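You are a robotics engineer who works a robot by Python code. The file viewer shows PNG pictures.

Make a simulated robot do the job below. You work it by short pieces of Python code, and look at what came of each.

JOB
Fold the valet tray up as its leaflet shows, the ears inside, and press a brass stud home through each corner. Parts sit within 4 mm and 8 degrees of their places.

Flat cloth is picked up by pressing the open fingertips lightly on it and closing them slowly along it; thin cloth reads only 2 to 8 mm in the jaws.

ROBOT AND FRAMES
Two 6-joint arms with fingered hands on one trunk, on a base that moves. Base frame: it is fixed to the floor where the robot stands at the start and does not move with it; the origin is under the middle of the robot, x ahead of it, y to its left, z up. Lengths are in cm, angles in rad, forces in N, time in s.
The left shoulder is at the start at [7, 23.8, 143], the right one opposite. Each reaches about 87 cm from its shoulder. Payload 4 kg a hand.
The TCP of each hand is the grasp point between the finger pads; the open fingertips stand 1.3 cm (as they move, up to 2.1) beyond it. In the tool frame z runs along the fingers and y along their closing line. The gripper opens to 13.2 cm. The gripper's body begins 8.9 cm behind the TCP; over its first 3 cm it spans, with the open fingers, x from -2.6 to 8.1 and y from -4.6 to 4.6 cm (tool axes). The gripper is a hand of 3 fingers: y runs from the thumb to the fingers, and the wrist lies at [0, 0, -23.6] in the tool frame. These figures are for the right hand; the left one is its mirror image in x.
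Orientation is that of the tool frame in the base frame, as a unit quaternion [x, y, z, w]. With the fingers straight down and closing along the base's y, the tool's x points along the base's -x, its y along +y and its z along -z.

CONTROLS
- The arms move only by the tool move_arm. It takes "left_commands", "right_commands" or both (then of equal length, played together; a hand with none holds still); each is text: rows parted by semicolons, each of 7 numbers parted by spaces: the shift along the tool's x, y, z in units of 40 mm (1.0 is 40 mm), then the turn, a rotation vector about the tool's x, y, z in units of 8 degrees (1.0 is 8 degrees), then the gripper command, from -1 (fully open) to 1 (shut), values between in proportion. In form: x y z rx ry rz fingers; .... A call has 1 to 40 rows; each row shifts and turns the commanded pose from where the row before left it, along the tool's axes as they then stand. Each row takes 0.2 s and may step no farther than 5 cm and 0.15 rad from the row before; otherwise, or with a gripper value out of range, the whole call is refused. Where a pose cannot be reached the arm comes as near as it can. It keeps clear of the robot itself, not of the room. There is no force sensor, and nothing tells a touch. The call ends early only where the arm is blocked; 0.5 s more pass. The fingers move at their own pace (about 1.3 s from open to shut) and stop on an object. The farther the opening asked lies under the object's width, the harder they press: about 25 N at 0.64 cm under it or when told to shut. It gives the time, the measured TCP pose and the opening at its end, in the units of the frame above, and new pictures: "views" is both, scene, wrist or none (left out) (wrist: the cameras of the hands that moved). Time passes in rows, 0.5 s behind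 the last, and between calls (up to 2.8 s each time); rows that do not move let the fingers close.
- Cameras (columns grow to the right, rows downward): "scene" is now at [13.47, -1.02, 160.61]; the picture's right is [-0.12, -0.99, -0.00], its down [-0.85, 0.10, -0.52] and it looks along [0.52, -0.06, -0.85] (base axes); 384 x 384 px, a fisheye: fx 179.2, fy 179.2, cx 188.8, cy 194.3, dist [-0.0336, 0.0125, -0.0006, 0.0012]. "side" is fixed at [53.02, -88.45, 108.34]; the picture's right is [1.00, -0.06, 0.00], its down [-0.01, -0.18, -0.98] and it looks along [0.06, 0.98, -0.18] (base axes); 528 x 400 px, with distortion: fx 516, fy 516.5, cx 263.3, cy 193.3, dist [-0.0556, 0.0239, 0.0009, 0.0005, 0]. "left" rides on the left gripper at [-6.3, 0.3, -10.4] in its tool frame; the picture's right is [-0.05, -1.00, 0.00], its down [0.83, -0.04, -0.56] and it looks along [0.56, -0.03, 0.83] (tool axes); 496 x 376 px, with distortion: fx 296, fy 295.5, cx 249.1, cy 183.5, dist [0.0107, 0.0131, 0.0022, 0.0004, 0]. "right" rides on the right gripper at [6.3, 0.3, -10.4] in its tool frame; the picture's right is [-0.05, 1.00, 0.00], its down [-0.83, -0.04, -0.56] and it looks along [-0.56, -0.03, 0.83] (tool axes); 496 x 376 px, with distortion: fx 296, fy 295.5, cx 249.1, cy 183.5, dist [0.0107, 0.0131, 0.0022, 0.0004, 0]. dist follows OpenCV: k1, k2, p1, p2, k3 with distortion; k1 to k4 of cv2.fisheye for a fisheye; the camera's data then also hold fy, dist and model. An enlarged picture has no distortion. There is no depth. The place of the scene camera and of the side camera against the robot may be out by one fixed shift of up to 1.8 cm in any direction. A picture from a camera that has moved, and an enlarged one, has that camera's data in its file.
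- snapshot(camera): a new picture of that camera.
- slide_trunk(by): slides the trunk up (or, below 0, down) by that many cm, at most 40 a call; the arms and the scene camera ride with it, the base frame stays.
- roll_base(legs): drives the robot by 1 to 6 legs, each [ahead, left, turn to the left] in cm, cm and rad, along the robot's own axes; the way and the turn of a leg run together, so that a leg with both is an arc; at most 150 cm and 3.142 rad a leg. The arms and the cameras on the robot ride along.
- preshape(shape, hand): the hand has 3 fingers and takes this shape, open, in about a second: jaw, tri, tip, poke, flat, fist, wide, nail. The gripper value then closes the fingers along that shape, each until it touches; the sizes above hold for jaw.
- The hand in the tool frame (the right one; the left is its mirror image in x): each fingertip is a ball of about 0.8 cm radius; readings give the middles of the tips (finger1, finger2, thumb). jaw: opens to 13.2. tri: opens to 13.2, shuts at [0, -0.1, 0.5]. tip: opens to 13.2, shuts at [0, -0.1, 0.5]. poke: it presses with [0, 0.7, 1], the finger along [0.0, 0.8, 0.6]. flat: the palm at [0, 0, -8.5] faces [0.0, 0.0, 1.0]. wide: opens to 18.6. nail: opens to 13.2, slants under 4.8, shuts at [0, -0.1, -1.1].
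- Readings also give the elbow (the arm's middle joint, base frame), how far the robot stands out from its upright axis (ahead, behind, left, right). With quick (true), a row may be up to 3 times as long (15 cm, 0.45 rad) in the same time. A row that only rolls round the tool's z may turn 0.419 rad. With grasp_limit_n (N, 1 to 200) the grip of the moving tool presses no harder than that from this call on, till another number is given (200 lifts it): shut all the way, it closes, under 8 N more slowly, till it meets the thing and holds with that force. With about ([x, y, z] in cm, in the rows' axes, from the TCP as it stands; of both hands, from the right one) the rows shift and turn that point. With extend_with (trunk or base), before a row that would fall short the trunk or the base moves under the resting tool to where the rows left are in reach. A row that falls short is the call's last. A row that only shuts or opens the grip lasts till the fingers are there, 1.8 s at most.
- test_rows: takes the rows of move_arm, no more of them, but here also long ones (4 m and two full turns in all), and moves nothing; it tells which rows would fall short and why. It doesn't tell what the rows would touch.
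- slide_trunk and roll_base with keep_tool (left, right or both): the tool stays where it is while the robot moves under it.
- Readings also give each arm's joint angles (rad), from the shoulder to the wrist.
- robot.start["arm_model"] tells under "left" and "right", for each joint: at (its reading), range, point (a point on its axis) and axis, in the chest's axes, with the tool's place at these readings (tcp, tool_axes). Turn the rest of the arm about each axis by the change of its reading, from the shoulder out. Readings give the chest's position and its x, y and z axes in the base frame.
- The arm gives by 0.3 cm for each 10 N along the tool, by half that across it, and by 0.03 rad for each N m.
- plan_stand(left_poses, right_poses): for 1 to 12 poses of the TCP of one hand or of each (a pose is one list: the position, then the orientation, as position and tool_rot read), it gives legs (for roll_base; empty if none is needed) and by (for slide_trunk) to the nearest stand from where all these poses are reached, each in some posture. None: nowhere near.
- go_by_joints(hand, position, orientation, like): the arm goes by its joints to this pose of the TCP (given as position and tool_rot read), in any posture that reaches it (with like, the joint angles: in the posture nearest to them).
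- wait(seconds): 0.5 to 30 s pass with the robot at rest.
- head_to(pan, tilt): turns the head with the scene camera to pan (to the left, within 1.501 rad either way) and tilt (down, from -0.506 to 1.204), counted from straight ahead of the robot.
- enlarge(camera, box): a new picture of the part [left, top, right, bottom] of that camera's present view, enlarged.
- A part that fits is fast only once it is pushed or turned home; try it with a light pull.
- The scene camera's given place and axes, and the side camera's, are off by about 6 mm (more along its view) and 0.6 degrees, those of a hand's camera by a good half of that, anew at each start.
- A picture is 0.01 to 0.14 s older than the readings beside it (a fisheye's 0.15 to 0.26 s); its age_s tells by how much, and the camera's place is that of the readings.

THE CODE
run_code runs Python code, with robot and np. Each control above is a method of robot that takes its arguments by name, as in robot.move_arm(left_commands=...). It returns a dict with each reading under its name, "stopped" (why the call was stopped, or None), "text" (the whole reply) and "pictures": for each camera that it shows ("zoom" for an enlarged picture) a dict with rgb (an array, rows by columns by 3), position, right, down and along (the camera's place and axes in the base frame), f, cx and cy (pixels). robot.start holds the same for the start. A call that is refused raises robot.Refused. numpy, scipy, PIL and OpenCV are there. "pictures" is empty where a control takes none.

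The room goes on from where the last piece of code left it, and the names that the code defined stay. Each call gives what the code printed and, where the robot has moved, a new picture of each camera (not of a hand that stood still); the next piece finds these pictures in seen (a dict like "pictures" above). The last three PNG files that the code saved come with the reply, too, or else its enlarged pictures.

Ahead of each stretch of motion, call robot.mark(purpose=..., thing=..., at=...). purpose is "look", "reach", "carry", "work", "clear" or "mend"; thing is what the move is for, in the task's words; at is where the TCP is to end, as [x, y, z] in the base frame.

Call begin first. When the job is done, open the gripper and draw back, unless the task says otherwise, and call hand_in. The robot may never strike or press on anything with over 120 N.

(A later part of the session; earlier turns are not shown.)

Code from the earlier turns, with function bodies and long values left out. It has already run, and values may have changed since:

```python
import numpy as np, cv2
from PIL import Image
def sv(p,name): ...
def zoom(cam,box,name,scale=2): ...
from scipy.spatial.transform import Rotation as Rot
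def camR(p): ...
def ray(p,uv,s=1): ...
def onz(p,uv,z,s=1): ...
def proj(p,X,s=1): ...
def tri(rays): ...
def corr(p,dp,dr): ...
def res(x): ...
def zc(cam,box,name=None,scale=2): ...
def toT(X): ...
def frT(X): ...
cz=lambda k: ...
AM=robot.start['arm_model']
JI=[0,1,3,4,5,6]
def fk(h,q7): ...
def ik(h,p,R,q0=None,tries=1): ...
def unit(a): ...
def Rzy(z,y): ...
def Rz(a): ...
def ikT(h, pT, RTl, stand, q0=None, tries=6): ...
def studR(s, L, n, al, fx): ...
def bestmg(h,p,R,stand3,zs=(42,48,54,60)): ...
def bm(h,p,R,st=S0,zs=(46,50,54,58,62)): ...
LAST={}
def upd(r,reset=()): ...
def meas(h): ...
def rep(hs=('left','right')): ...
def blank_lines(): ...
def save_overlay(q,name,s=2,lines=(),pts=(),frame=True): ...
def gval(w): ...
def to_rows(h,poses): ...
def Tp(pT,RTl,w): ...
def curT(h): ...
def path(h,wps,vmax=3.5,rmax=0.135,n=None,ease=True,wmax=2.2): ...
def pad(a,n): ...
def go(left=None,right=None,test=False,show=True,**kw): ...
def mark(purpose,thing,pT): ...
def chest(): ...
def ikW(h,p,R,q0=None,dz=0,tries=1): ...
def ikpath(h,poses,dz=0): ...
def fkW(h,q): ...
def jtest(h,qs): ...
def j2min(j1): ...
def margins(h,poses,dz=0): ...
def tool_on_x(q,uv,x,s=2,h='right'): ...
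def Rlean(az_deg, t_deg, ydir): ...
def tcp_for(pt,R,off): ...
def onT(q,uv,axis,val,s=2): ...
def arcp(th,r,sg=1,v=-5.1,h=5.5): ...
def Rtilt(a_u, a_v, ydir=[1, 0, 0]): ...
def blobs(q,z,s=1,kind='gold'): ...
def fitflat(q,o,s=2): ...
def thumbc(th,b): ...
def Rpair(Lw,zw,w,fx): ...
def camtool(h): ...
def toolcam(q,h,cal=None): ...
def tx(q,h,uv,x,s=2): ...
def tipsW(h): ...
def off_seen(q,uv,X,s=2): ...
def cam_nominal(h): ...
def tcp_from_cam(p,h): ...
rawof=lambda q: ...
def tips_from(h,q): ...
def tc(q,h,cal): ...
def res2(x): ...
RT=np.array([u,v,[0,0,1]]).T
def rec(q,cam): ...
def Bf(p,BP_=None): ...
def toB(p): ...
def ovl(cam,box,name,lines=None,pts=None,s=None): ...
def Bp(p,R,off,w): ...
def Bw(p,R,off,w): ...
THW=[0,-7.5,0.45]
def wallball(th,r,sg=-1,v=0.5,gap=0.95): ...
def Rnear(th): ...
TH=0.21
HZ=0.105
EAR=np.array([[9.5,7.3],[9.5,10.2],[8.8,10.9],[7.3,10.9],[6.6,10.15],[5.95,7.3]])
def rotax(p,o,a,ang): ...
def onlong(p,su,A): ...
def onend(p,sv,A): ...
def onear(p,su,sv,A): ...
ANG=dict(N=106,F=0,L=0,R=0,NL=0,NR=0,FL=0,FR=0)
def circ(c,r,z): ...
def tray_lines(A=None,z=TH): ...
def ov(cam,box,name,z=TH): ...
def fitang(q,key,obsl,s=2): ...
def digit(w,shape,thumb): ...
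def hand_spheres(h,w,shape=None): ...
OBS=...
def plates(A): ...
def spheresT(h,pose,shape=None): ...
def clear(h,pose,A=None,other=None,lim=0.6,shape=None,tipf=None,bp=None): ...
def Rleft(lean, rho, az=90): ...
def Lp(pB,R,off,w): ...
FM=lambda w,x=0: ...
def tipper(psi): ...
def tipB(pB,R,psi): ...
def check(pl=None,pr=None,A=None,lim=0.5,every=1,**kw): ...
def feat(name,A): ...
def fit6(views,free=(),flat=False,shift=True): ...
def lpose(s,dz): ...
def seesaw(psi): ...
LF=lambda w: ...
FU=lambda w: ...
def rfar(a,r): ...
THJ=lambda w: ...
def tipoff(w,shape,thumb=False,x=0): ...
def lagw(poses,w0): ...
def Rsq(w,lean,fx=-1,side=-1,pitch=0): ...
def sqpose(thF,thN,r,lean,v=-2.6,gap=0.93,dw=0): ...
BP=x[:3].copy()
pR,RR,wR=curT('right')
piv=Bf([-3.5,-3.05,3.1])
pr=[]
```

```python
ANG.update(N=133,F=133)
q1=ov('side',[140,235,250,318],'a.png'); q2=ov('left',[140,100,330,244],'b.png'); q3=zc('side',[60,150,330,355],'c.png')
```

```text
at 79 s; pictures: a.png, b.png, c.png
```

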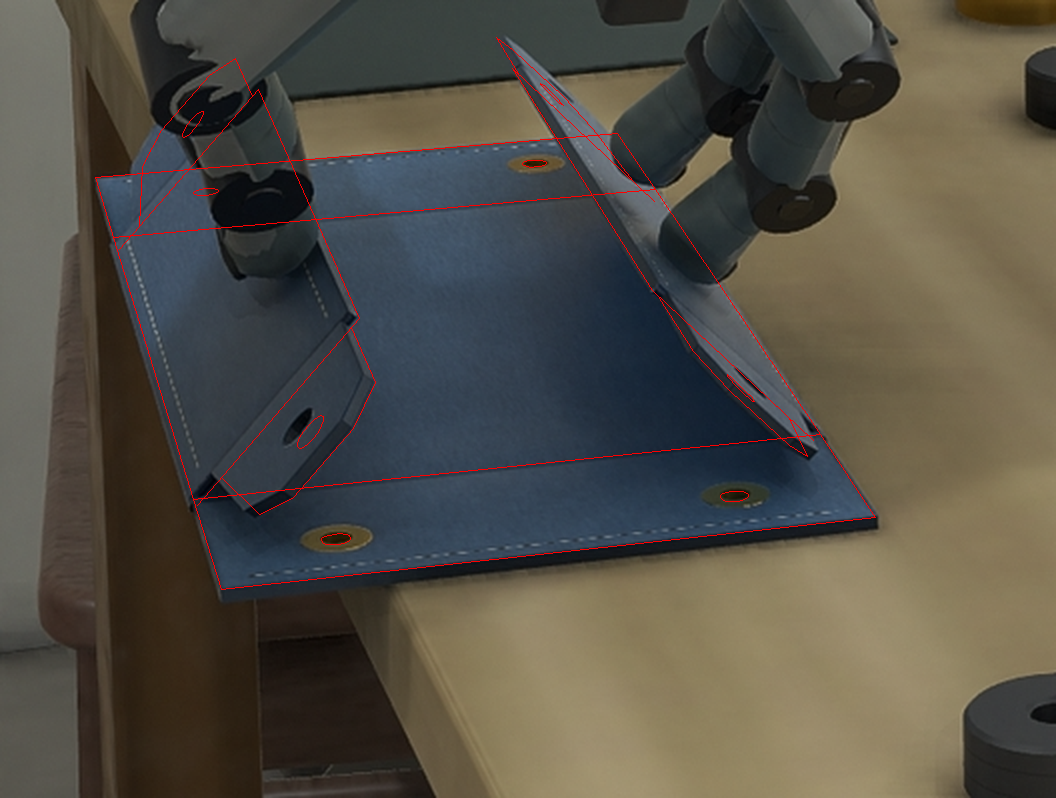

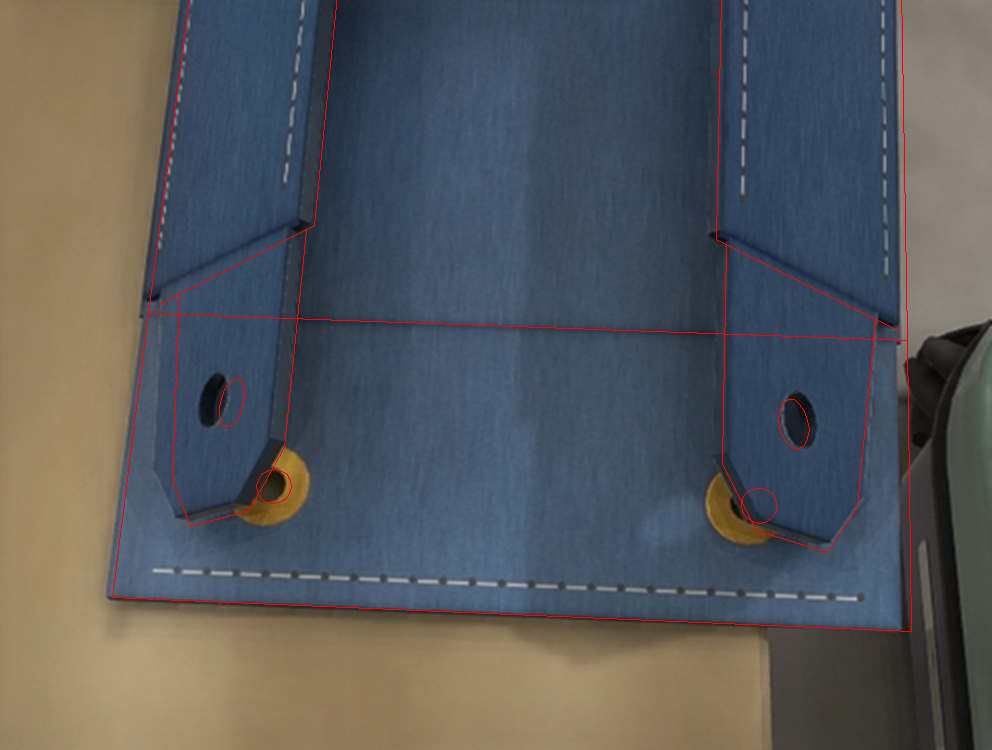

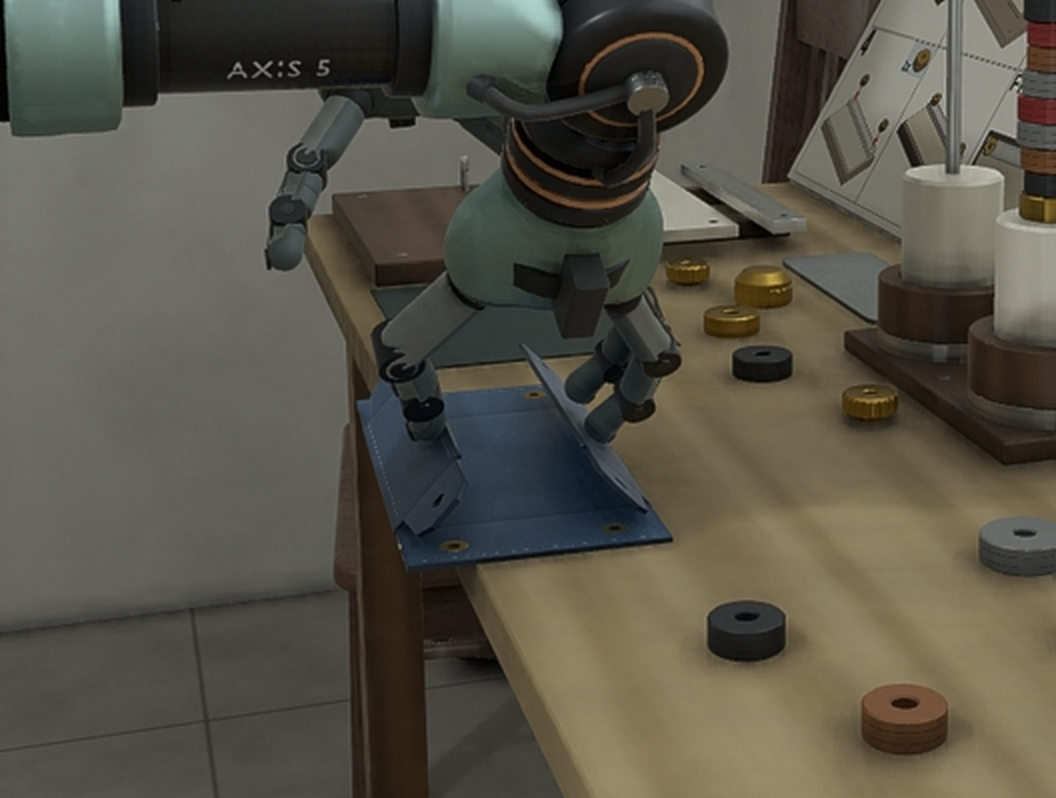

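```python
print(AM['right']['range'] if 'range' in AM['right'] else AM['right'].keys(), JI)
s=robot.snapshot(camera='scene')['pictures']['scene']; Image.fromarray(s['rgb']).resize((1152,1152),Image.LANCZOS).save('a.png')
s2=robot.snapshot(camera='side')['pictures']['side']; Image.fromarray(s2['rgb']).resize((1056,800),Image.LANCZOS).save('b.png')
print(toT(s['position']),toT(s2['position']))
```

```text
[[-1.15192, 2.96706], [-0.40143, 2.56563], [0.0, 0.0], [0.03491, 2.51327], [-2.86234, 2.86234], [-2.00713, 2.00713], [-3.00197, 3.00197]] [0, 1, 3, 4, 5, 6]
[-36.82   6.14  75.  ] [-24.34 -84.03  30.32]
at 79 s; pictures: a.png, b.png
```

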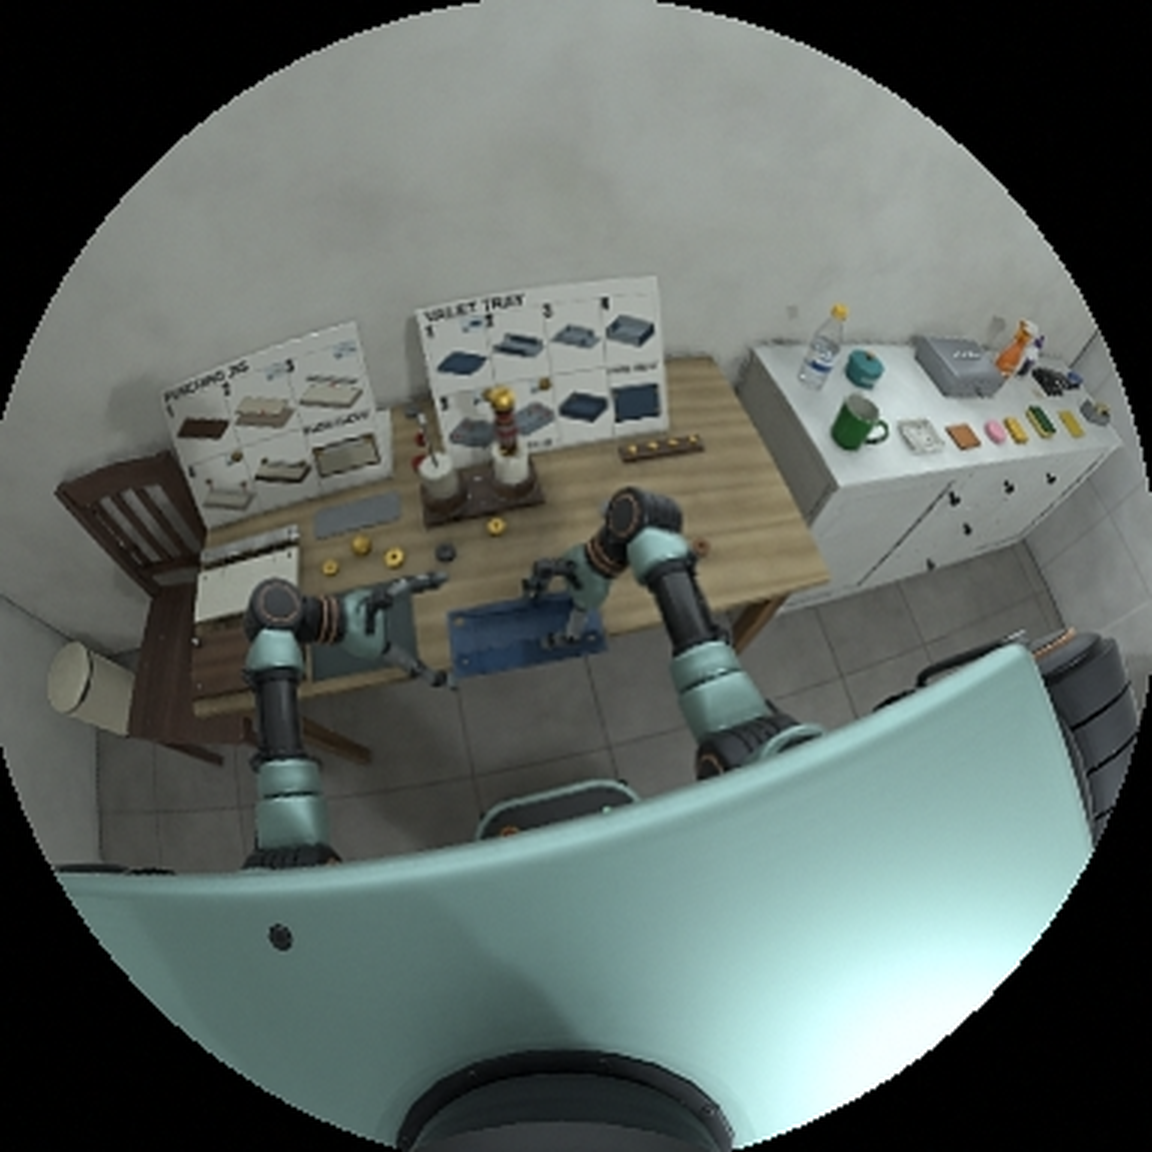

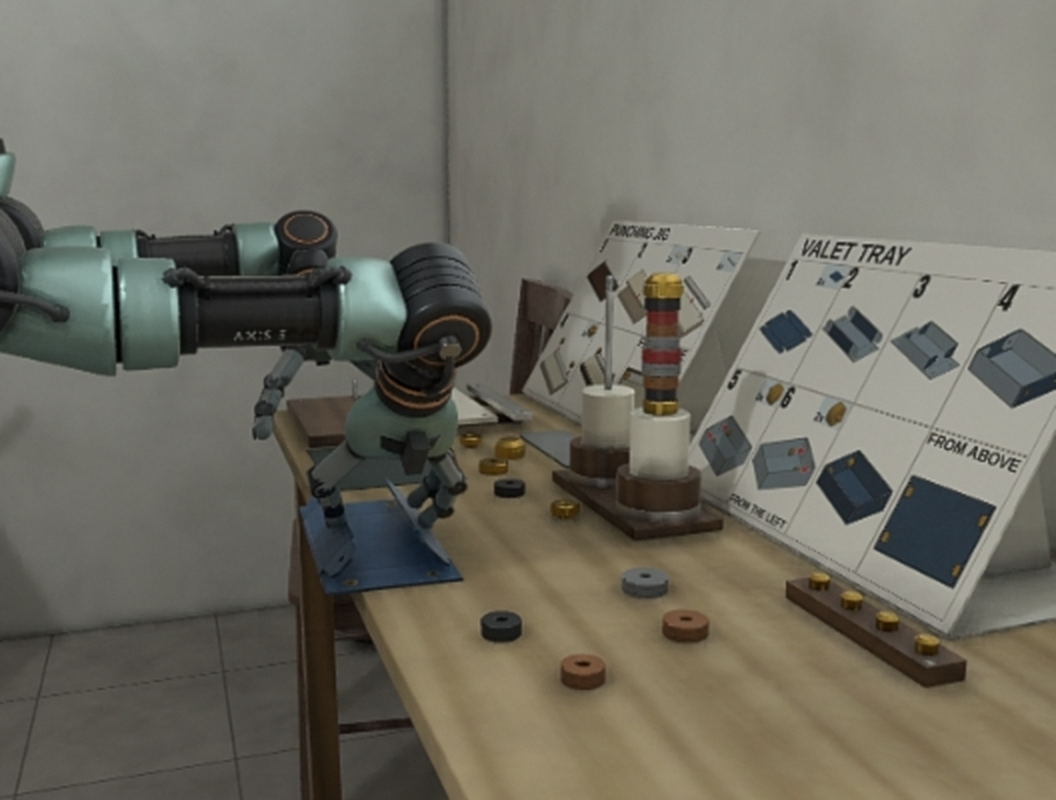

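```python
zc('side',[345,185,435,255],'a.png'); zc('side',[425,225,515,300],'b.png'); zc('side',[390,275,490,350],'c.png')
```

```text
at 79 s; pictures: a.png, b.png, c.png
```

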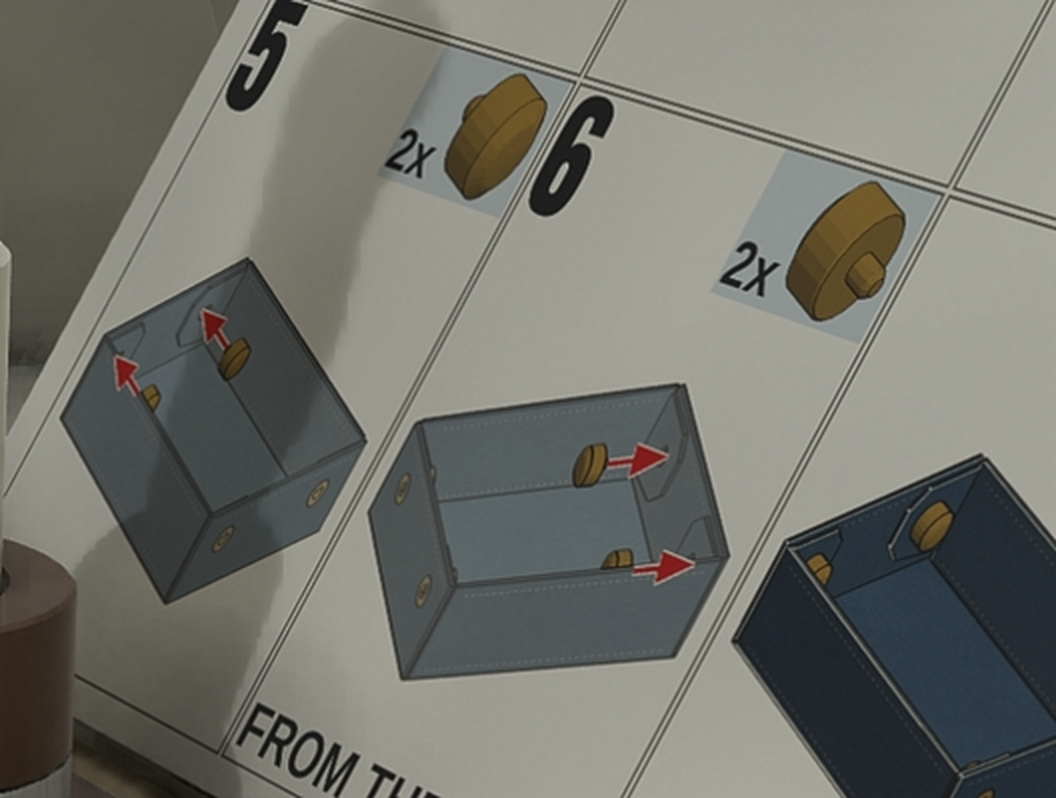

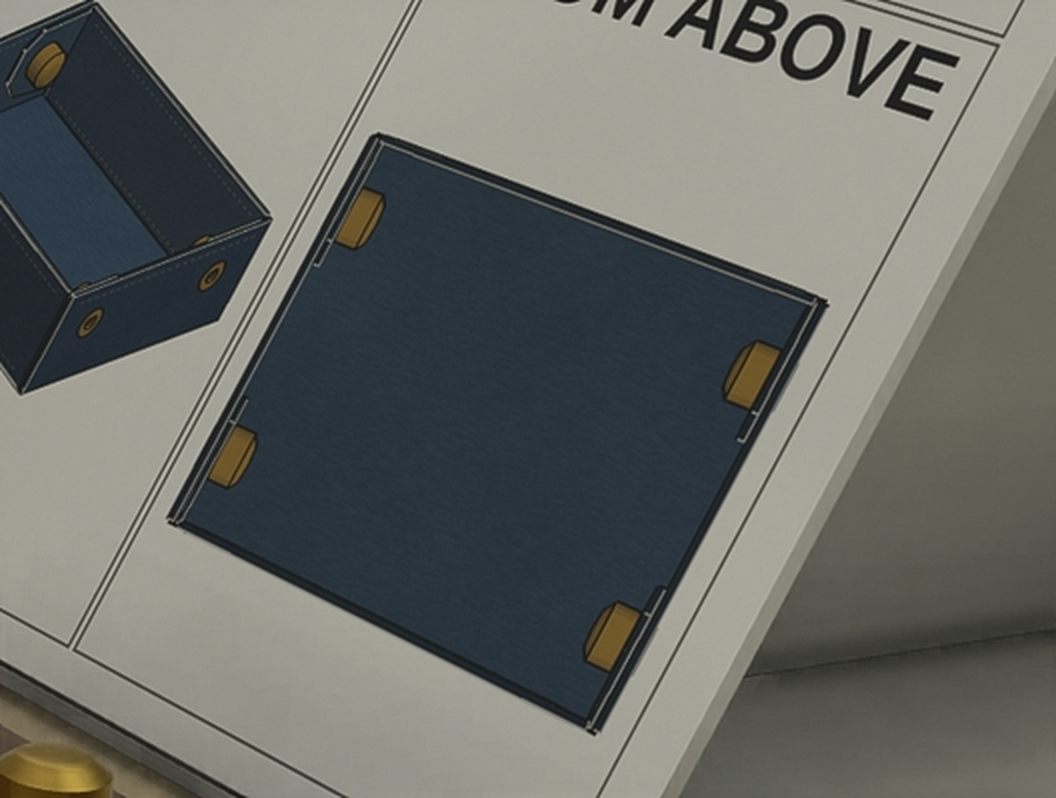

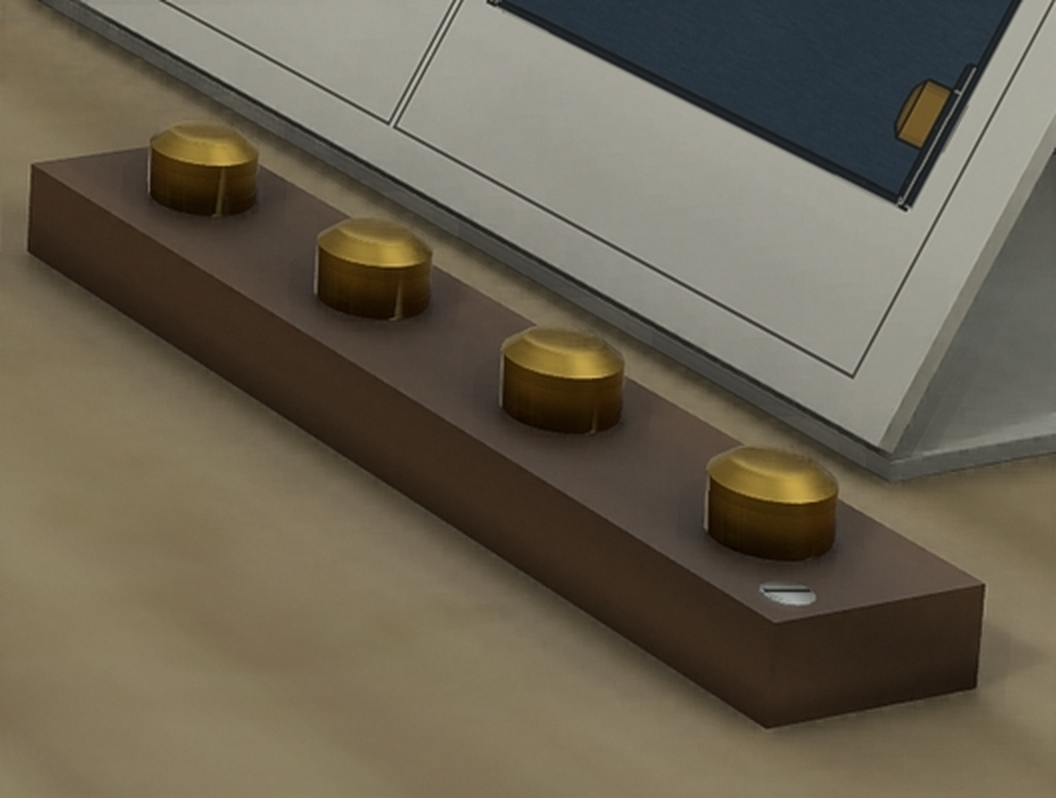

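```python
def tipB(p,psi): return rotax(np.array(p,float),np.array([0,-7.5,HZ]),[1,0,0],psi)
A90=dict(N=90,F=90,L=90,R=90,NL=90,NR=90,FL=90,FR=90)
inv90=lambda c: tipB(c,-90)
def Rstud(az,al,w=1.3,pitch=0):
    a=np.radians(az);t=np.radians(al);n=np.array([np.cos(a),np.sin(a),0]);L=np.array([-np.sin(a),np.cos(a),0])
    L=L*np.cos(np.radians(pitch))+np.array([0,0,1.])*np.sin(np.radians(pitch))
    return Rpair(L,-np.cos(t)*np.array([0,0,1.])-np.sin(t)*n,w,-1)
print(tipB(onear([8.04,-9.33,TH],1,-1,A90),90),tipB(onend([3.41,-10.03,TH],-1,A90),90))
for su in (1,-1):
  print('corner',su)
  for al in (45,55,62,70):
    for ph in (40,45,50,55,60):
        R,off=Rstud(-90-su*ph,al)
        o=[]
        for w in(1.3,2.0):
            c=clear('right',Bp([3.41*su,-10.03,1.45],R,off,w),A90,None,1.0,tipf=inv90)
            o.append({k:c[k][0] for k in c if k in('base','wallF','wallN')})
        print(al,ph,o[0],'| open',{k:v[0] for k,v in o[1].items()})
```

```text
[  3.47 -10.04   0.41] [  3.41 -10.03   0.21]
corner 1
45 40 {'base': (0.42, 'th nail'), 'wallF': (-0.87, 'f+ mid')} | open {'base': 0.27, 'wallF': -0.87}
45 45 {'base': (0.31, 'th nail'), 'wallF': (-0.8, 'f+ dip'), 'wallN': (0.41, 'body')} | open {'base': 0.15, 'wallF': -0.87, 'wallN': 0.41}
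45 50 {'base': (0.18, 'th nail'), 'wallF': (-0.74, 'f+ dip'), 'wallN': (-0.33, 'body')} | open {'base': -0.01, 'wallF': -0.85, 'wallN': -0.33}
45 55 {'base': (-0.15, 'th pip'), 'wallF': (-0.67, 'f+ dip'), 'wallN': (-1.07, 'body')} | open {'base': -0.24, 'wallF': -0.85, 'wallN': -1.07}
45 60 {'base': (-0.65, 'th pip'), 'wallF': (-0.58, 'f+ dip'), 'wallN': (-1.77, 'body')} | open {'base': -0.77, 'wallF': -0.75, 'wallN': -1.77}
55 40 {'base': (0.36, 'th nail'), 'wallF': (-0.45, 'f+ dip')} | open {'base': 0.2, 'wallF': -0.66, 'wallN': 0.92}
55 45 {'base': (0.27, 'th nail'), 'wallF': (-0.37, 'f+ dip'), 'wallN': (0.69, 'th prox')} | open {'base': 0.1, 'wallF': -0.56, 'wallN': 0.6}
55 50 {'base': (0.15, 'th nail'), 'wallF': (-0.27, 'f+ dip'), 'wallN': (0.17, 'body')} | open {'base': -0.05, 'wallF': -0.49, 'wallN': 0.17}
55 55 {'base': (0.04, 'th nail'), 'wallF': (-0.24, 'f+ tip'), 'wallN': (-0.6, 'body')} | open {'base': -0.11, 'wallF': -0.49, 'wallN': -0.6}
55 60 {'base': (-0.45, 'th pip'), 'wallF': (-0.25, 'f+ tip'), 'wallN': (-1.37, 'body')} | open {'base': -0.57, 'wallF': -0.48, 'wallN': -1.37}
62 40 {'base': (0.33, 'th nail'), 'wallF': (-0.2, 'f+ mid'), 'wallN': (0.91, 'th prox')} | open {'base': 0.16, 'wallF': -0.4, 'wallN': 0.77}
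62 45 {'base': (0.25, 'th nail'), 'wallF': (-0.11, 'f+ nail'), 'wallN': (0.52, 'th prox')} | open {'base': 0.06, 'wallF': -0.3, 'wallN': 0.43}
62 50 {'base': (0.13, 'th nail'), 'wallF': (-0.11, 'f+ nail'), 'wallN': (0.1, 'th prox')} | open {'base': -0.07, 'wallF': -0.3, 'wallN': 0.05}
62 55 {'base': (0.02, 'th nail'), 'wallF': (-0.11, 'f+ nail'), 'wallN': (-0.33, 'th prox')} | open {'base': -0.11, 'wallF': -0.29, 'wallN': -0.37}
62 60 {'base': (-0.35, 'th pip'), 'wallF': (-0.11, 'f+ nail'), 'wallN': (-0.93, 'th prox')} | open {'base': -0.47, 'wallF': -0.27, 'wallN': -0.93}
70 40 {'base': (0.31, 'th nail'), 'wallF': (-0.11, 'f- nail'), 'wallN': (0.82, 'th prox')} | open {'base': 0.13, 'wallF': -0.3, 'wallN': 0.69}
70 45 {'base': (0.23, 'th nail'), 'wallF': (-0.11, 'f- nail'), 'wallN': (0.44, 'th prox')} | open {'base': 0.03, 'wallF': -0.19, 'wallN': 0.35}
70 50 {'base': (0.11, 'th nail'), 'wallF': (-0.08, 'f+ nail'), 'wallN': (-0.01, 'th prox')} | open {'base': -0.1, 'wallF': -0.11, 'wallN': -0.1}
70 55 {'base': (0.01, 'th nail'), 'wallF': (-0.08, 'f+ nail'), 'wallN': (-0.58, 'th prox')} | open {'base': -0.11, 'wallF': -0.11, 'wallN': -0.63}
70 60 {'base': (-0.27, 'th pip'), 'wallF': (-0.07, 'f+ nail'), 'wallN': (-1.3, 'cam')} | open {'base': -0.39, 'wallF': -0.11, 'wallN': -1.3}
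corner -1
45 40 {'base': (-0.3, 'f+ dip'), 'wallN': (-0.11, 'th nail')} | open {'base': -0.5, 'wallN': -0.28}
45 45 {'base': (-0.4, 'f+ prox'), 'wallF': (0.7, 'body'), 'wallN': (-0.11, 'th nail')} | open {'base': -0.57, 'wallF': 0.7, 'wallN': -0.16}
45 50 {'base': (-0.66, 'f+ prox'), 'wallF': (0.1, 'body'), 'wallN': (-0.02, 'th nail')} | open {'base': -0.82, 'wallF': 0.1, 'wallN': -0.11}
45 55 {'base': (-0.91, 'f+ prox'), 'wallF': (-0.53, 'body'), 'wallN': (0.07, 'th nail')} | open {'base': -0.95, 'wallF': -0.53, 'wallN': -0.05}
45 60 {'base': (-0.95, 'f+ prox'), 'wallF': (-1.31, 'body'), 'wallN': (-0.02, 'f+ nail')} | open {'base': -0.87, 'wallF': -1.31, 'wallN': 0.07}
55 40 {'base': (-0.08, 'f+ nail'), 'wallN': (-0.11, 'th nail')} | open {'base': -0.11, 'wallN': -0.3}
55 45 {'base': (-0.03, 'f+ nail'), 'wallF': (0.91, 'body'), 'wallN': (-0.11, 'th nail')} | open {'base': -0.12, 'wallF': 0.91, 'wallN': -0.18}
55 50 {'base': (-0.04, 'f+ prox'), 'wallF': (0.15, 'body'), 'wallN': (-0.08, 'th nail')} | open {'base': -0.22, 'wallF': 0.15, 'wallN': -0.11}
55 55 {'base': (-0.36, 'f- prox'), 'wallF': (-0.62, 'body'), 'wallN': (0.0, 'th nail')} | open {'base': -0.52, 'wallF': -0.62, 'wallN': -0.11}
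55 60 {'base': (-0.8, 'f- prox'), 'wallF': (-1.39, 'body'), 'wallN': (0.1, 'th nail')} | open {'base': -0.95, 'wallF': -1.39, 'wallN': 0.0}
62 40 {'base': (0.11, 'f+ nail'), 'wallN': (-0.11, 'th nail')} | open {'base': -0.11, 'wallN': -0.31}
62 45 {'base': (0.14, 'f+ nail'), 'wallF': (0.84, 'f- prox'), 'wallN': (-0.11, 'th nail')} | open {'base': -0.11, 'wallF': 0.8, 'wallN': -0.19}
62 50 {'base': (0.17, 'f- nail'), 'wallF': (0.4, 'f- prox'), 'wallN': (-0.11, 'th nail')} | open {'base': -0.11, 'wallF': 0.38, 'wallN': -0.11}
62 55 {'base': (-0.12, 'f- prox'), 'wallF': (-0.27, 'body'), 'wallN': (-0.03, 'th nail')} | open {'base': -0.28, 'wallF': -0.27, 'wallN': -0.11}
62 60 {'base': (-0.59, 'f- prox'), 'wallF': (-1.05, 'body'), 'wallN': (0.07, 'th nail')} | open {'base': -0.76, 'wallF': -1.05, 'wallN': -0.04}
70 40 {'base': (0.36, 'f+ nail'), 'wallN': (-0.11, 'th nail')} | open {'base': 0.12, 'wallN': -0.32}
70 45 {'base': (0.24, 'f- nail'), 'wallF': (0.7, 'f- prox'), 'wallN': (-0.11, 'th nail')} | open {'base': -0.02, 'wallF': 0.62, 'wallN': -0.2}
70 50 {'base': (0.14, 'f- nail'), 'wallF': (0.16, 'f- prox'), 'wallN': (-0.11, 'th nail')} | open {'base': -0.11, 'wallF': 0.12, 'wallN': -0.11}
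70 55 {'base': (0.04, 'f- dip'), 'wallF': (-0.26, 'f- prox'), 'wallN': (-0.05, 'th nail')} | open {'base': -0.16, 'wallF': -0.26, 'wallN': -0.11}
70 60 {'base': (-0.39, 'f- prox'), 'wallF': (-0.95, 'f- prox'), 'wallN': (0.05, 'th nail')} | open {'base': -0.55, 'wallF': -0.95, 'wallN': -0.08}
at 79 s; pictures: none, as the robot has not moved
```

```python
BP0=np.array(BP,float).copy()
def mg1(h,pose,dz=0,q0=None):
    q,e,mg=ikW(h,pose[0],pose[1],q0,dz,tries=4);m=AM[h];lo=np.array([m['range'][i][0] for i in JI]);hi=np.array([m['range'][i][1] for i in JI]);q6=q[JI]
    return 'e%.1f j2 %+.2f lim %.2f q%s'%(e,q6[1]-j2min(q6[0]),np.minimum(q6-lo,hi-q6).min(),np.round(q6,2).tolist())
for yaw in(-25,-15,-5,5):
  for hu,hv in[(-3.5,-2.7),(0,-2.7),(0,1)]:
    a=np.radians(yaw);c=np.array([hu,hv])+7.5*np.array([-np.sin(a),np.cos(a)]);BP=np.array([c[0],c[1],a])
    print('yaw',yaw,'hinge',hu,hv)
    for su in(1,-1):
        R,off=Rstud(-90-su*45,65);print('   ',su,mg1('right',Bp([3.41*su,-10.03,1.45],R,off,1.3)))
    for lean in(55,70):
        print('    L',lean,mg1('left',Lp([0,-9.4,16.1],Rleft(lean,0),THW,13.2)))
BP=BP0.copy()
for az in(180,-150,-120,-90):
    R,off=Rstud(az,65);print('rack',az,mg1('right',Tp(tcp_for([22.5,-25.7,2.2],R,off),R,2)))
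```

```text
yaw -25 hinge -3.5 -2.7
    1 e0.0 j2 +0.10 lim 0.35 q[-0.34, -0.05, 1.52, 1.29, -0.32, -0.29]
    -1 e0.0 j2 +0.33 lim 0.29 q[0.44, 0.14, 0.6, 1.1, -1.72, -1.07]
    L 55 e0.0 j2 -0.19 lim 0.03 q[0.4, -0.37, 1.19, 0.61, -1.49, 0.11]
    L 70 e0.0 j2 -0.09 lim 0.13 q[0.41, -0.28, 1.03, 0.98, -1.4, -0.06]
yaw -25 hinge 0 -2.7
    1 e0.0 j2 +0.10 lim 0.35 q[-0.24, -0.05, 1.44, 1.22, -0.32, -0.22]
    -1 e0.7 j2 +0.38 lim 0.15 q[0.68, 0.13, 0.19, 1.04, -1.62, -1.22]
    L 55 e0.0 j2 -0.11 lim 0.07 q[0.54, -0.33, 0.98, 0.68, -1.41, 0.08]
    L 70 e0.0 j2 -0.02 lim 0.15 q[0.57, -0.25, 0.78, 1.04, -1.34, -0.13]
yaw -25 hinge 0 1
    1 e0.0 j2 +0.01 lim 0.26 q[-0.23, -0.14, 1.43, 1.15, -0.3, -0.24]
    -1 e0.5 j2 +0.32 lim 0.15 q[0.68, 0.07, 0.19, 1.04, -1.58, -1.19]
    L 55 e0.0 j2 -0.05 lim 0.14 q[0.51, -0.26, 1.05, 0.73, -1.48, 0.08]
    L 70 e0.0 j2 +0.03 lim 0.22 q[0.54, -0.19, 0.85, 1.08, -1.4, -0.12]
yaw -15 hinge -3.5 -2.7
    1 e0.0 j2 +0.18 lim 0.43 q[-0.27, 0.03, 1.48, 1.36, -0.48, -0.35]
    -1 e0.7 j2 +0.37 lim 0.15 q[0.69, 0.12, 0.19, 0.92, -1.71, -1.3]
    L 55 e0.0 j2 -0.18 lim 0.04 q[0.41, -0.37, 1.17, 0.62, -1.48, 0.11]
    L 70 e0.0 j2 -0.09 lim 0.13 q[0.42, -0.27, 1.01, 0.98, -1.4, -0.07]
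yaw -15 hinge 0 -2.7
    1 e0.0 j2 +0.18 lim 0.43 q[-0.17, 0.03, 1.39, 1.33, -0.49, -0.32]
    -1 e2.3 j2 +0.37 lim 0.15 q[0.72, 0.12, 0.19, 0.92, -1.67, -1.27]
    L 55 e0.0 j2 -0.10 lim 0.08 q[0.56, -0.33, 0.95, 0.68, -1.4, 0.08]
    L 70 e0.0 j2 -0.02 lim 0.15 q[0.59, -0.25, 0.75, 1.05, -1.33, -0.14]
yaw -15 hinge 0 1
    1 e0.0 j2 +0.09 lim 0.34 q[-0.17, -0.06, 1.38, 1.24, -0.47, -0.32]
    -1 e2.1 j2 +0.32 lim 0.15 q[0.72, 0.06, 0.19, 0.91, -1.63, -1.23]
    L 55 e0.0 j2 -0.05 lim 0.14 q[0.53, -0.26, 1.03, 0.73, -1.47, 0.08]
    L 70 e0.0 j2 +0.04 lim 0.22 q[0.56, -0.19, 0.83, 1.08, -1.4, -0.13]
yaw -5 hinge -3.5 -2.7
    1 e0.0 j2 +0.24 lim 0.49 q[-0.2, 0.09, 1.4, 1.41, -0.66, -0.42]
    -1 e2.2 j2 +0.35 lim 0.15 q[0.73, 0.09, 0.19, 0.79, -1.76, -1.35]
    L 55 e0.0 j2 -0.18 lim 0.04 q[0.42, -0.36, 1.15, 0.62, -1.47, 0.1]
    L 70 e0.0 j2 -0.08 lim 0.13 q[0.44, -0.27, 0.99, 0.99, -1.39, -0.07]
yaw -5 hinge 0 -2.7
    1 e0.0 j2 +0.23 lim 0.49 q[-0.09, 0.08, 1.3, 1.4, -0.66, -0.41]
    -1 e3.9 j2 +0.36 lim 0.15 q[0.76, 0.09, 0.19, 0.79, -1.72, -1.33]
    L 55 e0.0 j2 -0.10 lim 0.08 q[0.57, -0.32, 0.93, 0.69, -1.4, 0.07]
    L 70 e0.0 j2 -0.01 lim 0.16 q[0.61, -0.25, 0.72, 1.05, -1.33, -0.15]
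yaw -5 hinge 0 1
    1 e0.0 j2 +0.15 lim 0.40 q[-0.09, -0.0, 1.31, 1.3, -0.64, -0.4]
    -1 e3.7 j2 +0.31 lim 0.15 q[0.76, 0.04, 0.19, 0.79, -1.68, -1.29]
    L 55 e0.0 j2 -0.04 lim 0.14 q[0.54, -0.26, 1.01, 0.73, -1.46, 0.07]
    L 70 e0.0 j2 +0.04 lim 0.22 q[0.57, -0.18, 0.8, 1.09, -1.39, -0.13]
yaw 5 hinge -3.5 -2.7
    1 e0.0 j2 +0.28 lim 0.54 q[-0.1, 0.13, 1.31, 1.44, -0.83, -0.49]
    -1 e3.6 j2 +0.33 lim 0.15 q[0.76, 0.07, 0.19, 0.65, -1.8, -1.43]
    L 55 e0.0 j2 -0.17 lim 0.04 q[0.44, -0.36, 1.13, 0.63, -1.47, 0.1]
    L 70 e0.0 j2 -0.08 lim 0.13 q[0.45, -0.27, 0.97, 0.99, -1.39, -0.08]
yaw 5 hinge 0 -2.7
    1 e0.0 j2 +0.27 lim 0.53 q[0.01, 0.12, 1.19, 1.44, -0.84, -0.5]
    -1 e5.4 j2 +0.34 lim 0.15 q[0.8, 0.07, 0.19, 0.65, -1.76, -1.4]
    L 55 e0.0 j2 -0.09 lim 0.08 q[0.59, -0.32, 0.91, 0.69, -1.39, 0.07]
    L 70 e0.0 j2 -0.01 lim 0.16 q[0.63, -0.24, 0.69, 1.06, -1.32, -0.16]
yaw 5 hinge 0 1
    1 e0.0 j2 +0.19 lim 0.45 q[0.01, 0.04, 1.2, 1.35, -0.82, -0.48]
    -1 e5.3 j2 +0.29 lim 0.15 q[0.8, 0.01, 0.19, 0.66, -1.73, -1.36]
    L 55 e0.0 j2 -0.04 lim 0.14 q[0.56, -0.26, 0.98, 0.74, -1.45, 0.07]
    L 70 e0.0 j2 +0.05 lim 0.22 q[0.59, -0.18, 0.77, 1.09, -1.38, -0.14]
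rack 180 e0.0 j2 +0.38 lim 0.45 q[0.52, 0.16, 0.49, 2.37, -0.19, -1.1]
rack -150 e2.9 j2 +0.54 lim 0.15 q[0.7, 0.29, 0.19, 1.84, -0.69, -0.85]
rack -120 e8.2 j2 +0.62 lim 0.15 q[0.77, 0.35, 0.19, 1.51, -0.97, -0.85]
rack -90 e13.7 j2 +0.66 lim 0.15 q[0.85, 0.37, 0.19, 1.22, -1.19, -0.99]
at 79 s; pictures: none, as the robot has not moved
```

```python
c_,Rc_=chest();print('chest T',toT(c_),np.degrees(np.arctan2((RT.T@Rc_)[1,0],(RT.T@Rc_)[0,0])),{k:v for k,v in LAST.items() if 'stands' in k or 'out' in k})
def sc1(h,pose,sh):
    # margin with the robot shifted by sh (T frame)
    p=pose[0]-RT@np.array(sh,float)
    q0={'right':[0.2,0.1,0,1.0,1.1,-1.0,-0.6],'left':[0.5,-0.2,0,1.0,0.9,-1.4,0]}[h]
    q,e,mg=ikW(h,p,pose[1],np.array(q0),0,tries=1);q6=q[JI]
    return round(min(q6[1]-j2min(q6[0]),(q6[2]-0.3)*0.5,1.95-abs(q6[4]))-e*0.1,2)
for dz in(0,-6,-12):
  for dv in(0,-5):
    for yaw in(-20,-10,0):
        hu,hv=-3,-1.0;a=np.radians(yaw);c=np.array([hu,hv])+7.5*np.array([-np.sin(a),np.cos(a)]);BP=np.array([c[0],c[1],a]);o=[]
        sh=[0,dv,dz]
        for su in(1,-1):
            R,off=Rstud(-90-su*45,65);o.append(sc1('right',Bp([3.41*su,-10.03,1.45],R,off,1.3),sh))
        l=[sc1('left',Lp([0,-9.4,16.1],Rleft(ln,0,az),THW,13.2),sh) for ln,az in[(55,90),(70,90),(55,75),(70,75)]]
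        rk=[]
        for az in(165,180,-165):
            R,off=Rstud(az,65);rk.append(min(sc1('right',Tp(tcp_for([22.5,vv,2.2],R,off),R,2),sh) for vv in(-21.7,-33.8)))
        print('dz',dz,'dv',dv,'yaw',yaw,'studs',np.array(o),'left',np.array(l),'rack',np.array(rk))
BP=BP0.copy()
```

```text
chest T [-48.99   7.99  57.89] 0.26606227491555035 {'stands out': [51.1, 26.6, 31.3, 29.7], "right joints allow a turn about the tool's z of": [2.967, -2.967], "left joints allow a turn about the tool's z of": [2.967, -2.967]}
dz 0 dv 0 yaw -20 studs [ 0.09 -0.06] left [-0.14 -0.05 -0.08  0.04] rack [-0.08 -0.15 -0.32]
dz 0 dv 0 yaw -10 studs [ 0.17 -0.21] left [-0.14 -0.05 -0.08 -0.02] rack [-0.08 -0.15 -0.32]
dz 0 dv 0 yaw 0 studs [ 0.22 -0.36] left [-0.13 -0.04 -0.07 -0.07] rack [-0.08 -0.15 -0.32]
dz 0 dv -5 yaw -20 studs [-0.04  0.03] left [-0.05  0.04 -0.01  0.08] rack [ 0.07  0.02 -0.19]
dz 0 dv -5 yaw -10 studs [ 0.04 -0.2 ] left [-0.05  0.04 -0.01  0.09] rack [ 0.07  0.02 -0.19]
dz 0 dv -5 yaw 0 studs [ 0.1  -0.36] left [-0.04  0.04 -0.    0.09] rack [ 0.07  0.02 -0.19]
dz -6 dv 0 yaw -20 studs [0.08 0.06] left [-0.18 -0.09 -0.12 -0.03] rack [0.17 0.25 0.08]
dz -6 dv 0 yaw -10 studs [ 0.17 -0.01] left [-0.18 -0.09 -0.11 -0.03] rack [0.17 0.25 0.08]
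dz -6 dv 0 yaw 0 studs [ 0.24 -0.11] left [-0.17 -0.08 -0.11 -0.02] rack [0.17 0.25 0.08]
dz -6 dv -5 yaw -20 studs [-0.09  0.11] left [-0.07  0.01 -0.04  0.05] rack [0.08 0.18 0.21]
dz -6 dv -5 yaw -10 studs [0.01 0.04] left [-0.07  0.01 -0.03  0.05] rack [0.08 0.18 0.21]
dz -6 dv -5 yaw 0 studs [ 0.09 -0.11] left [-0.06  0.02 -0.03  0.05] rack [0.08 0.18 0.21]
dz -12 dv 0 yaw -20 studs [ 0.06 -0.03] left [-0.21 -0.12 -0.14 -0.06] rack [0.16 0.29 0.31]
dz -12 dv 0 yaw -10 studs [ 0.18 -0.29] left [-0.2  -0.12 -0.14 -0.06] rack [0.16 0.29 0.31]
dz -12 dv 0 yaw 0 studs [ 0.27 -0.3 ] left [-0.19 -0.11 -0.13 -0.05] rack [0.16 0.29 0.31]
dz -12 dv -5 yaw -20 studs [-0.16 -0.  ] left [-0.09 -0.   -0.05  0.03] rack [0.05 0.17 0.3 ]
dz -12 dv -5 yaw -10 studs [-0.02 -0.2 ] left [-0.08 -0.   -0.05  0.03] rack [0.05 0.17 0.3 ]
dz -12 dv -5 yaw 0 studs [ 0.08 -0.23] left [-0.07  0.   -0.04  0.03] rack [0.05 0.17 0.3 ]
at 79 s; pictures: none, as the robot has not moved
```

```python
import linecache
fn=go.__code__.co_filename;print(fn)
ks=[k for k in linecache.cache if k[:4]==fn[:4]];print(len(ks),ks[:3],ks[-3:])
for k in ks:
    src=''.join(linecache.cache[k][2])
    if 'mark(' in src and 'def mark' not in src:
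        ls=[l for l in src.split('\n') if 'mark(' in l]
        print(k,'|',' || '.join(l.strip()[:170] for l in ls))
```

```text
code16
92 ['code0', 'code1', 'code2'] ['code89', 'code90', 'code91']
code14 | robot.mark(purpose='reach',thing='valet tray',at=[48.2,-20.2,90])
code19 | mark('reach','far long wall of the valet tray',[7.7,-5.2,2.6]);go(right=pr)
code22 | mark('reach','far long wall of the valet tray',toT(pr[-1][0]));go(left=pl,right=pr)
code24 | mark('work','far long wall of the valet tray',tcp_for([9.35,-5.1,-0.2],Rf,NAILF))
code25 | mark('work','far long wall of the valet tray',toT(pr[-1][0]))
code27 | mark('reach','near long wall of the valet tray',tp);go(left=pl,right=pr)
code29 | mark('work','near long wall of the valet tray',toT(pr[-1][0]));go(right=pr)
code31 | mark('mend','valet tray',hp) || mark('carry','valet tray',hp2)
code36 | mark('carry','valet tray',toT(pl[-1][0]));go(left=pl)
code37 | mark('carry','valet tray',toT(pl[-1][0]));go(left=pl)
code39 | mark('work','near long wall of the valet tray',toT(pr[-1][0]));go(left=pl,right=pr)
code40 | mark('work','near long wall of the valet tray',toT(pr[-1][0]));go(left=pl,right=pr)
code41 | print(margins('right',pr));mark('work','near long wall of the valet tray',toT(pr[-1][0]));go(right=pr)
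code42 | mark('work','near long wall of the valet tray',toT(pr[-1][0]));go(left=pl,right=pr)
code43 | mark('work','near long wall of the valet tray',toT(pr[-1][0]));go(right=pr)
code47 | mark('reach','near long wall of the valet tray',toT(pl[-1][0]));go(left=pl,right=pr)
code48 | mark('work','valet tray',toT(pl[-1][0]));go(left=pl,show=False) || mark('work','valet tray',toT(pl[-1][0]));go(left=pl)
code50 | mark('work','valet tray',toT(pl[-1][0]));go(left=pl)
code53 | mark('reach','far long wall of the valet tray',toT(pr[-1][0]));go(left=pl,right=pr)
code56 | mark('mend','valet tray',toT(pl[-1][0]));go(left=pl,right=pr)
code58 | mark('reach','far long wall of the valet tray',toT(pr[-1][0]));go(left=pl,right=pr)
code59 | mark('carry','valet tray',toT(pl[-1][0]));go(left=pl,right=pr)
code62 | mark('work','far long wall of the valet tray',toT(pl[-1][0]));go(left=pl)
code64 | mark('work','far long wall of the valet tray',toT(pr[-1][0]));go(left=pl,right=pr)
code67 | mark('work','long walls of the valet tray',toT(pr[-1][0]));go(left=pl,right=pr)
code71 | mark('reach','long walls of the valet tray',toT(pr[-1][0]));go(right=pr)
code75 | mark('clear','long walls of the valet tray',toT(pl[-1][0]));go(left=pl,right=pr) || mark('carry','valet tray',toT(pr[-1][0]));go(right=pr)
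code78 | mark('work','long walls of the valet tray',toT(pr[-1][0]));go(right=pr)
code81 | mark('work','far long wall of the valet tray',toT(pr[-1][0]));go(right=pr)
at 79 s; pictures: none, as the robot has not moved
```

```python
print(EAR,THW)
Q0={'right':np.array([0.2,0.1,0,1.0,1.1,-1.0,-0.6]),'left':np.array([0.5,-0.2,0,1.0,0.9,-1.4,0])}
def sc2(h,pose,st,full=False,q0=None):
    q,e,mg=ikT(h,toT(pose[0]),RT.T@pose[1],st,Q0[h] if q0 is None else q0,1);q6=q[JI]
    s=min(q6[1]-j2min(q6[0]),(q6[2]-0.3)*0.5,1.97-abs(q6[4]))-e*0.1
    return (round(float(s),2),np.round(q6,2).tolist()) if full else s
def poseset():
    global BP
    P={};BP=BP0.copy()
    R,off=Rsq(11.2,58);P['earR']=('right',Bp([0,-9.2,3.3],R,off,11.2))
    R,off=Rsq(4.3,58);P['earR2']=('right',Bp([0,-6.4,3.3],R,off,4.3))
    P['holdL']=('left',Bp([0,10,0.6],Rleft(55,0),THW,13.2))
    P['holdR']=('right',Bp([0,-9.3,0.6],Rtilt(0,-55),THW,13.2))
    R,off=Rsq(4.3,58,fx=1,side=1);P['earL2']=('left',Bp([0,6.4,3.3],R,off,4.3))
    P['lift']=('left',Bp([-4.5,10.5,-1.9],Rleft(60,-20,115),THW,13.2))
    BP=BP0+[3.2,0,0]
    for su,nm in((1,'far'),(-1,'near')):
        R,off=Rstud(-90-su*45,65);P[nm]=('right',Bp([3.41*su,-10.03,1.45],R,off,1.3))
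    P['top']=('left',Bp([0,-9.4,16.1],Rleft(78,0),THW,13.2))
    P['top2']=('left',Bp([0,-6.7,18.8],Rleft(70,0),THW,13.2))
    for k,vv in enumerate((-21.7,-33.8)):
        R,off=Rstud(-160,65);P['rack%d'%k]=('right',Tp(tcp_for([22.5,vv,2.2],R,off),R,2))
    BP=BP0.copy();return P
P_=poseset()
from scipy.optimize import minimize
def obj(x):
    st=(x[0],x[1],np.radians(x[2]),x[3]);s=np.array([sc2(h,p,st) for h,p in P_.values()]);return np.log(np.exp(-40*s).sum())/40
r=minimize(obj,[-48,-5,15,53],method='Nelder-Mead',options=dict(maxfev=160,initial_simplex=np.array([-48,-5,15,53])+np.vstack([np.zeros(4),np.diag([3,4,5,3])])))
x=r.x;print(x,r.fun);st=(x[0],x[1],np.radians(x[2]),x[3])
for k,(h,p) in P_.items(): print(k,sc2(h,p,st,True))
```

```text
[[ 9.5   7.3 ]
 [ 9.5  10.2 ]
 [ 8.8  10.9 ]
 [ 7.3  10.9 ]
 [ 6.6  10.15]
 [ 6.12  7.3 ]] [0, -7.5, 0.45]
[-51.68  -1.08   4.59  50.48] -0.037098657674672644
earR (0.24, [0.01, 0.09, 1.58, 1.09, -1.46, 0.01])
earR2 (0.16, [0.02, 0.01, 1.58, 1.01, -1.46, -0.09])
holdL (0.12, [0.69, 0.11, 0.54, 1.01, -1.57, -0.42])
holdR (0.23, [0.27, 0.08, 1.19, 1.05, -1.42, -0.02])
earL2 (0.25, [0.28, 0.1, 1.25, 1.1, -1.7, -0.33])
lift (0.38, [0.12, 0.23, 1.29, 1.3, -1.3, -0.37])
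far (0.07, [-0.22, -0.08, 1.68, 0.94, -0.7, -0.02])
near (0.07, [0.7, 0.02, 0.43, 0.88, -1.9, -1.1])
top (0.07, [0.63, -0.16, 0.85, 1.23, -1.59, -0.09])
top2 (0.09, [0.61, -0.15, 1.07, 1.11, -1.68, 0.08])
rack0 (0.33, [0.38, 0.16, 0.97, 1.09, -0.41, 0.13])
rack1 (0.23, [0.46, 0.37, 0.76, 1.57, -0.52, -0.24])
at 79 s; pictures: none, as the robot has not moved
```

```python
ST=(-51.7,-1.1,np.radians(5.0),50.5)
def equiv(pose,st):
    c,Rc=chest();cT=toT(c);Rn=RT.T@Rc;Rb=Rz(st[2]);Q=Rn@Rb.T
    return Tp(Q@(toT(pose[0])-np.array([st[0],st[1],st[3]]))+cT,Q@RT.T@pose[1],pose[2])
def t2(pr,pl):
    a=[Tp(curT('right')[0]+[0,-8,8],curT('right')[1],13.2)]+pr;b=[Tp(curT('left')[0]+[0,10,8],curT('left')[1],13.2)]+pl
    n=max(len(a),len(b));r=robot.test_rows(right_commands=to_rows('right',pad(a,n)),left_commands=to_rows('left',pad(b,n)));return r['text']
for kr,kl in[('far','top'),('near','top'),('holdR','top2'),('holdR','lift'),('earR2','holdL'),('holdR','earL2'),('rack0','top'),('rack1','top')]:
    print(kr,kl,t2([equiv(P_[kr][1],ST)],[equiv(P_[kl][1],ST)])[:330])
# how much room is there beyond the far stud and the top holder?
for d in(2,4,6):
    p=P_['far'][1];q=P_['top'][1]
    print(d,t2([equiv((p[0]+RT@[0,d,0],p[1],p[2]),ST)],[equiv(q,ST)])[:200],'|',t2([equiv(p,ST)],[equiv((q[0]+RT@[0,-d,0],q[1],q[2]),ST)])[:200])
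```

```text
far top every row is in reach
left fingertips at the last pose, as now bent (base frame): [[64.3, 0.9, 102.7], [64.2, 1.4, 100.4], [49.5, -1.0, 101.6]]
right fingertips at the last pose, as now bent (base frame): [[56.4, -1.5, 89.7], [56.9, -3.0, 87.8], [50.1, 0.8, 86.1]]
near top every row is in reach
left fingertips at the last pose, as now bent (base frame): [[64.3, 0.9, 102.7], [64.2, 1.4, 100.4], [49.5, -1.0, 101.6]]
right fingertips at the last pose, as now bent (base frame): [[47.1, 1.1, 89.7], [48.6, 1.6, 87.8], [44.7, -5.2, 86.2]]
holdR top2 every row is in reach
left fingertips at the last pose, as now bent (base frame): [[63.9, 3.4, 105.4], [63.8, 4.3, 103.1], [49.1, 1.6, 104.3]]
right fingertips at the last pose, as now bent (base frame): [[57.7, 1.0, 86.9], [58.3, -0.3, 85.0], [50.4, -0.9, 86.1]]
holdR lift every row is in reach
left fingertips at the last pose, as now bent (base frame): [[51.9, 22.1, 88.9], [52.0, 23.5, 87.0], [38.9, 17.2, 83.6]]
right fingertips at the last pose, as now bent (base frame): [[57.7, 1.0, 86.9], [58.3, -0.3, 85.0], [50.4, -0.9, 86.1]]
earR2 holdL every row is in reach
left fingertips at the last pose, as now bent (base frame): [[58.2, 19.0, 87.0], [58.0, 20.3, 85.1], [43.4, 17.4, 86.1]]
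right fingertips at the last pose, as now bent (base frame): [[49.4, 3.3, 90.8], [50.4, 2.2, 88.9], [42.6, 0.7, 88.7]]
holdR earL2 every row is in reach
left fingertips at the last pose, as now bent (base frame): [[51.1, 13.2, 91.5], [51.4, 14.5, 89.5], [36.5, 13.2, 88.1]]
right fingertips at the last pose, as now bent (base frame): [[57.7, 1.0, 86.9], [58.3, -0.3, 85.0], [50.4, -0.9, 86.1]]
rack0 top every row is in reach
left fingertips at the last pose, as now bent (base frame): [[64.3, 0.9, 102.7], [64.2, 1.4, 100.4], [49.5, -1.0, 101.6]]
right fingertips at the last pose, as now bent (base frame): [[81.6, -13.3, 90.4], [81.6, -14.9, 88.5], [76.6, -8.9, 86.8]]
rack1 top every row is in reach
left fingertips at the last pose, as now bent (base frame): [[64.3, 0.9, 102.7], [64.2, 1.4, 100.4], [49.5, -1.0, 101.6]]
right fingertips at the last pose, as now bent (base frame): [[84.3, -25.1, 90.5], [84.3, -26.7, 88.6], [79.3, -20.7, 86.9]]
2 every row is in reach
left fingertips at the last pose, as now bent (base frame): [[64.3, 0.9, 102.7], [64.2, 1.4, 100.4], [49.5, -1.0, 101.6]]
right fingertips at the last pose, as now bent (base fra | every row is in reach
left fingertips at the last pose, as now bent (base frame): [[64.8, -1.0, 102.7], [64.7, -0.5, 100.4], [50.0, -3.0, 101.6]]
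right fingertips at the last pose, as now bent (base f
4 right hand would fall short: row 2 (row 2: the arm would meet the robot's body; short by 0.8 cm and 0.052 rad; the last pose is in reach with the trunk moved by 5.0 cm; with extend_with the robot look | every row is in reach
left fingertips at the last pose, as now bent (base frame): [[65.2, -3.0, 102.7], [65.1, -2.5, 100.4], [50.4, -4.9, 101.6]]
right fingertips at the last pose, as now bent (base f
6 right hand would fall short: row 2 (row 2: the arm would meet the robot's body; short by 2.4 cm and 0.157 rad; no clear posture reaches the last pose from here; it does with the base 7.1 cm ahead and  | left hand would fall short: row 2 (row 2: the arm would meet the robot's body; short by 5.1 cm and 0.07 rad; the last pose is in reach with the trunk moved by 5.0 cm; with extend_with the robot looks
at 79 s; pictures: scene, side
```

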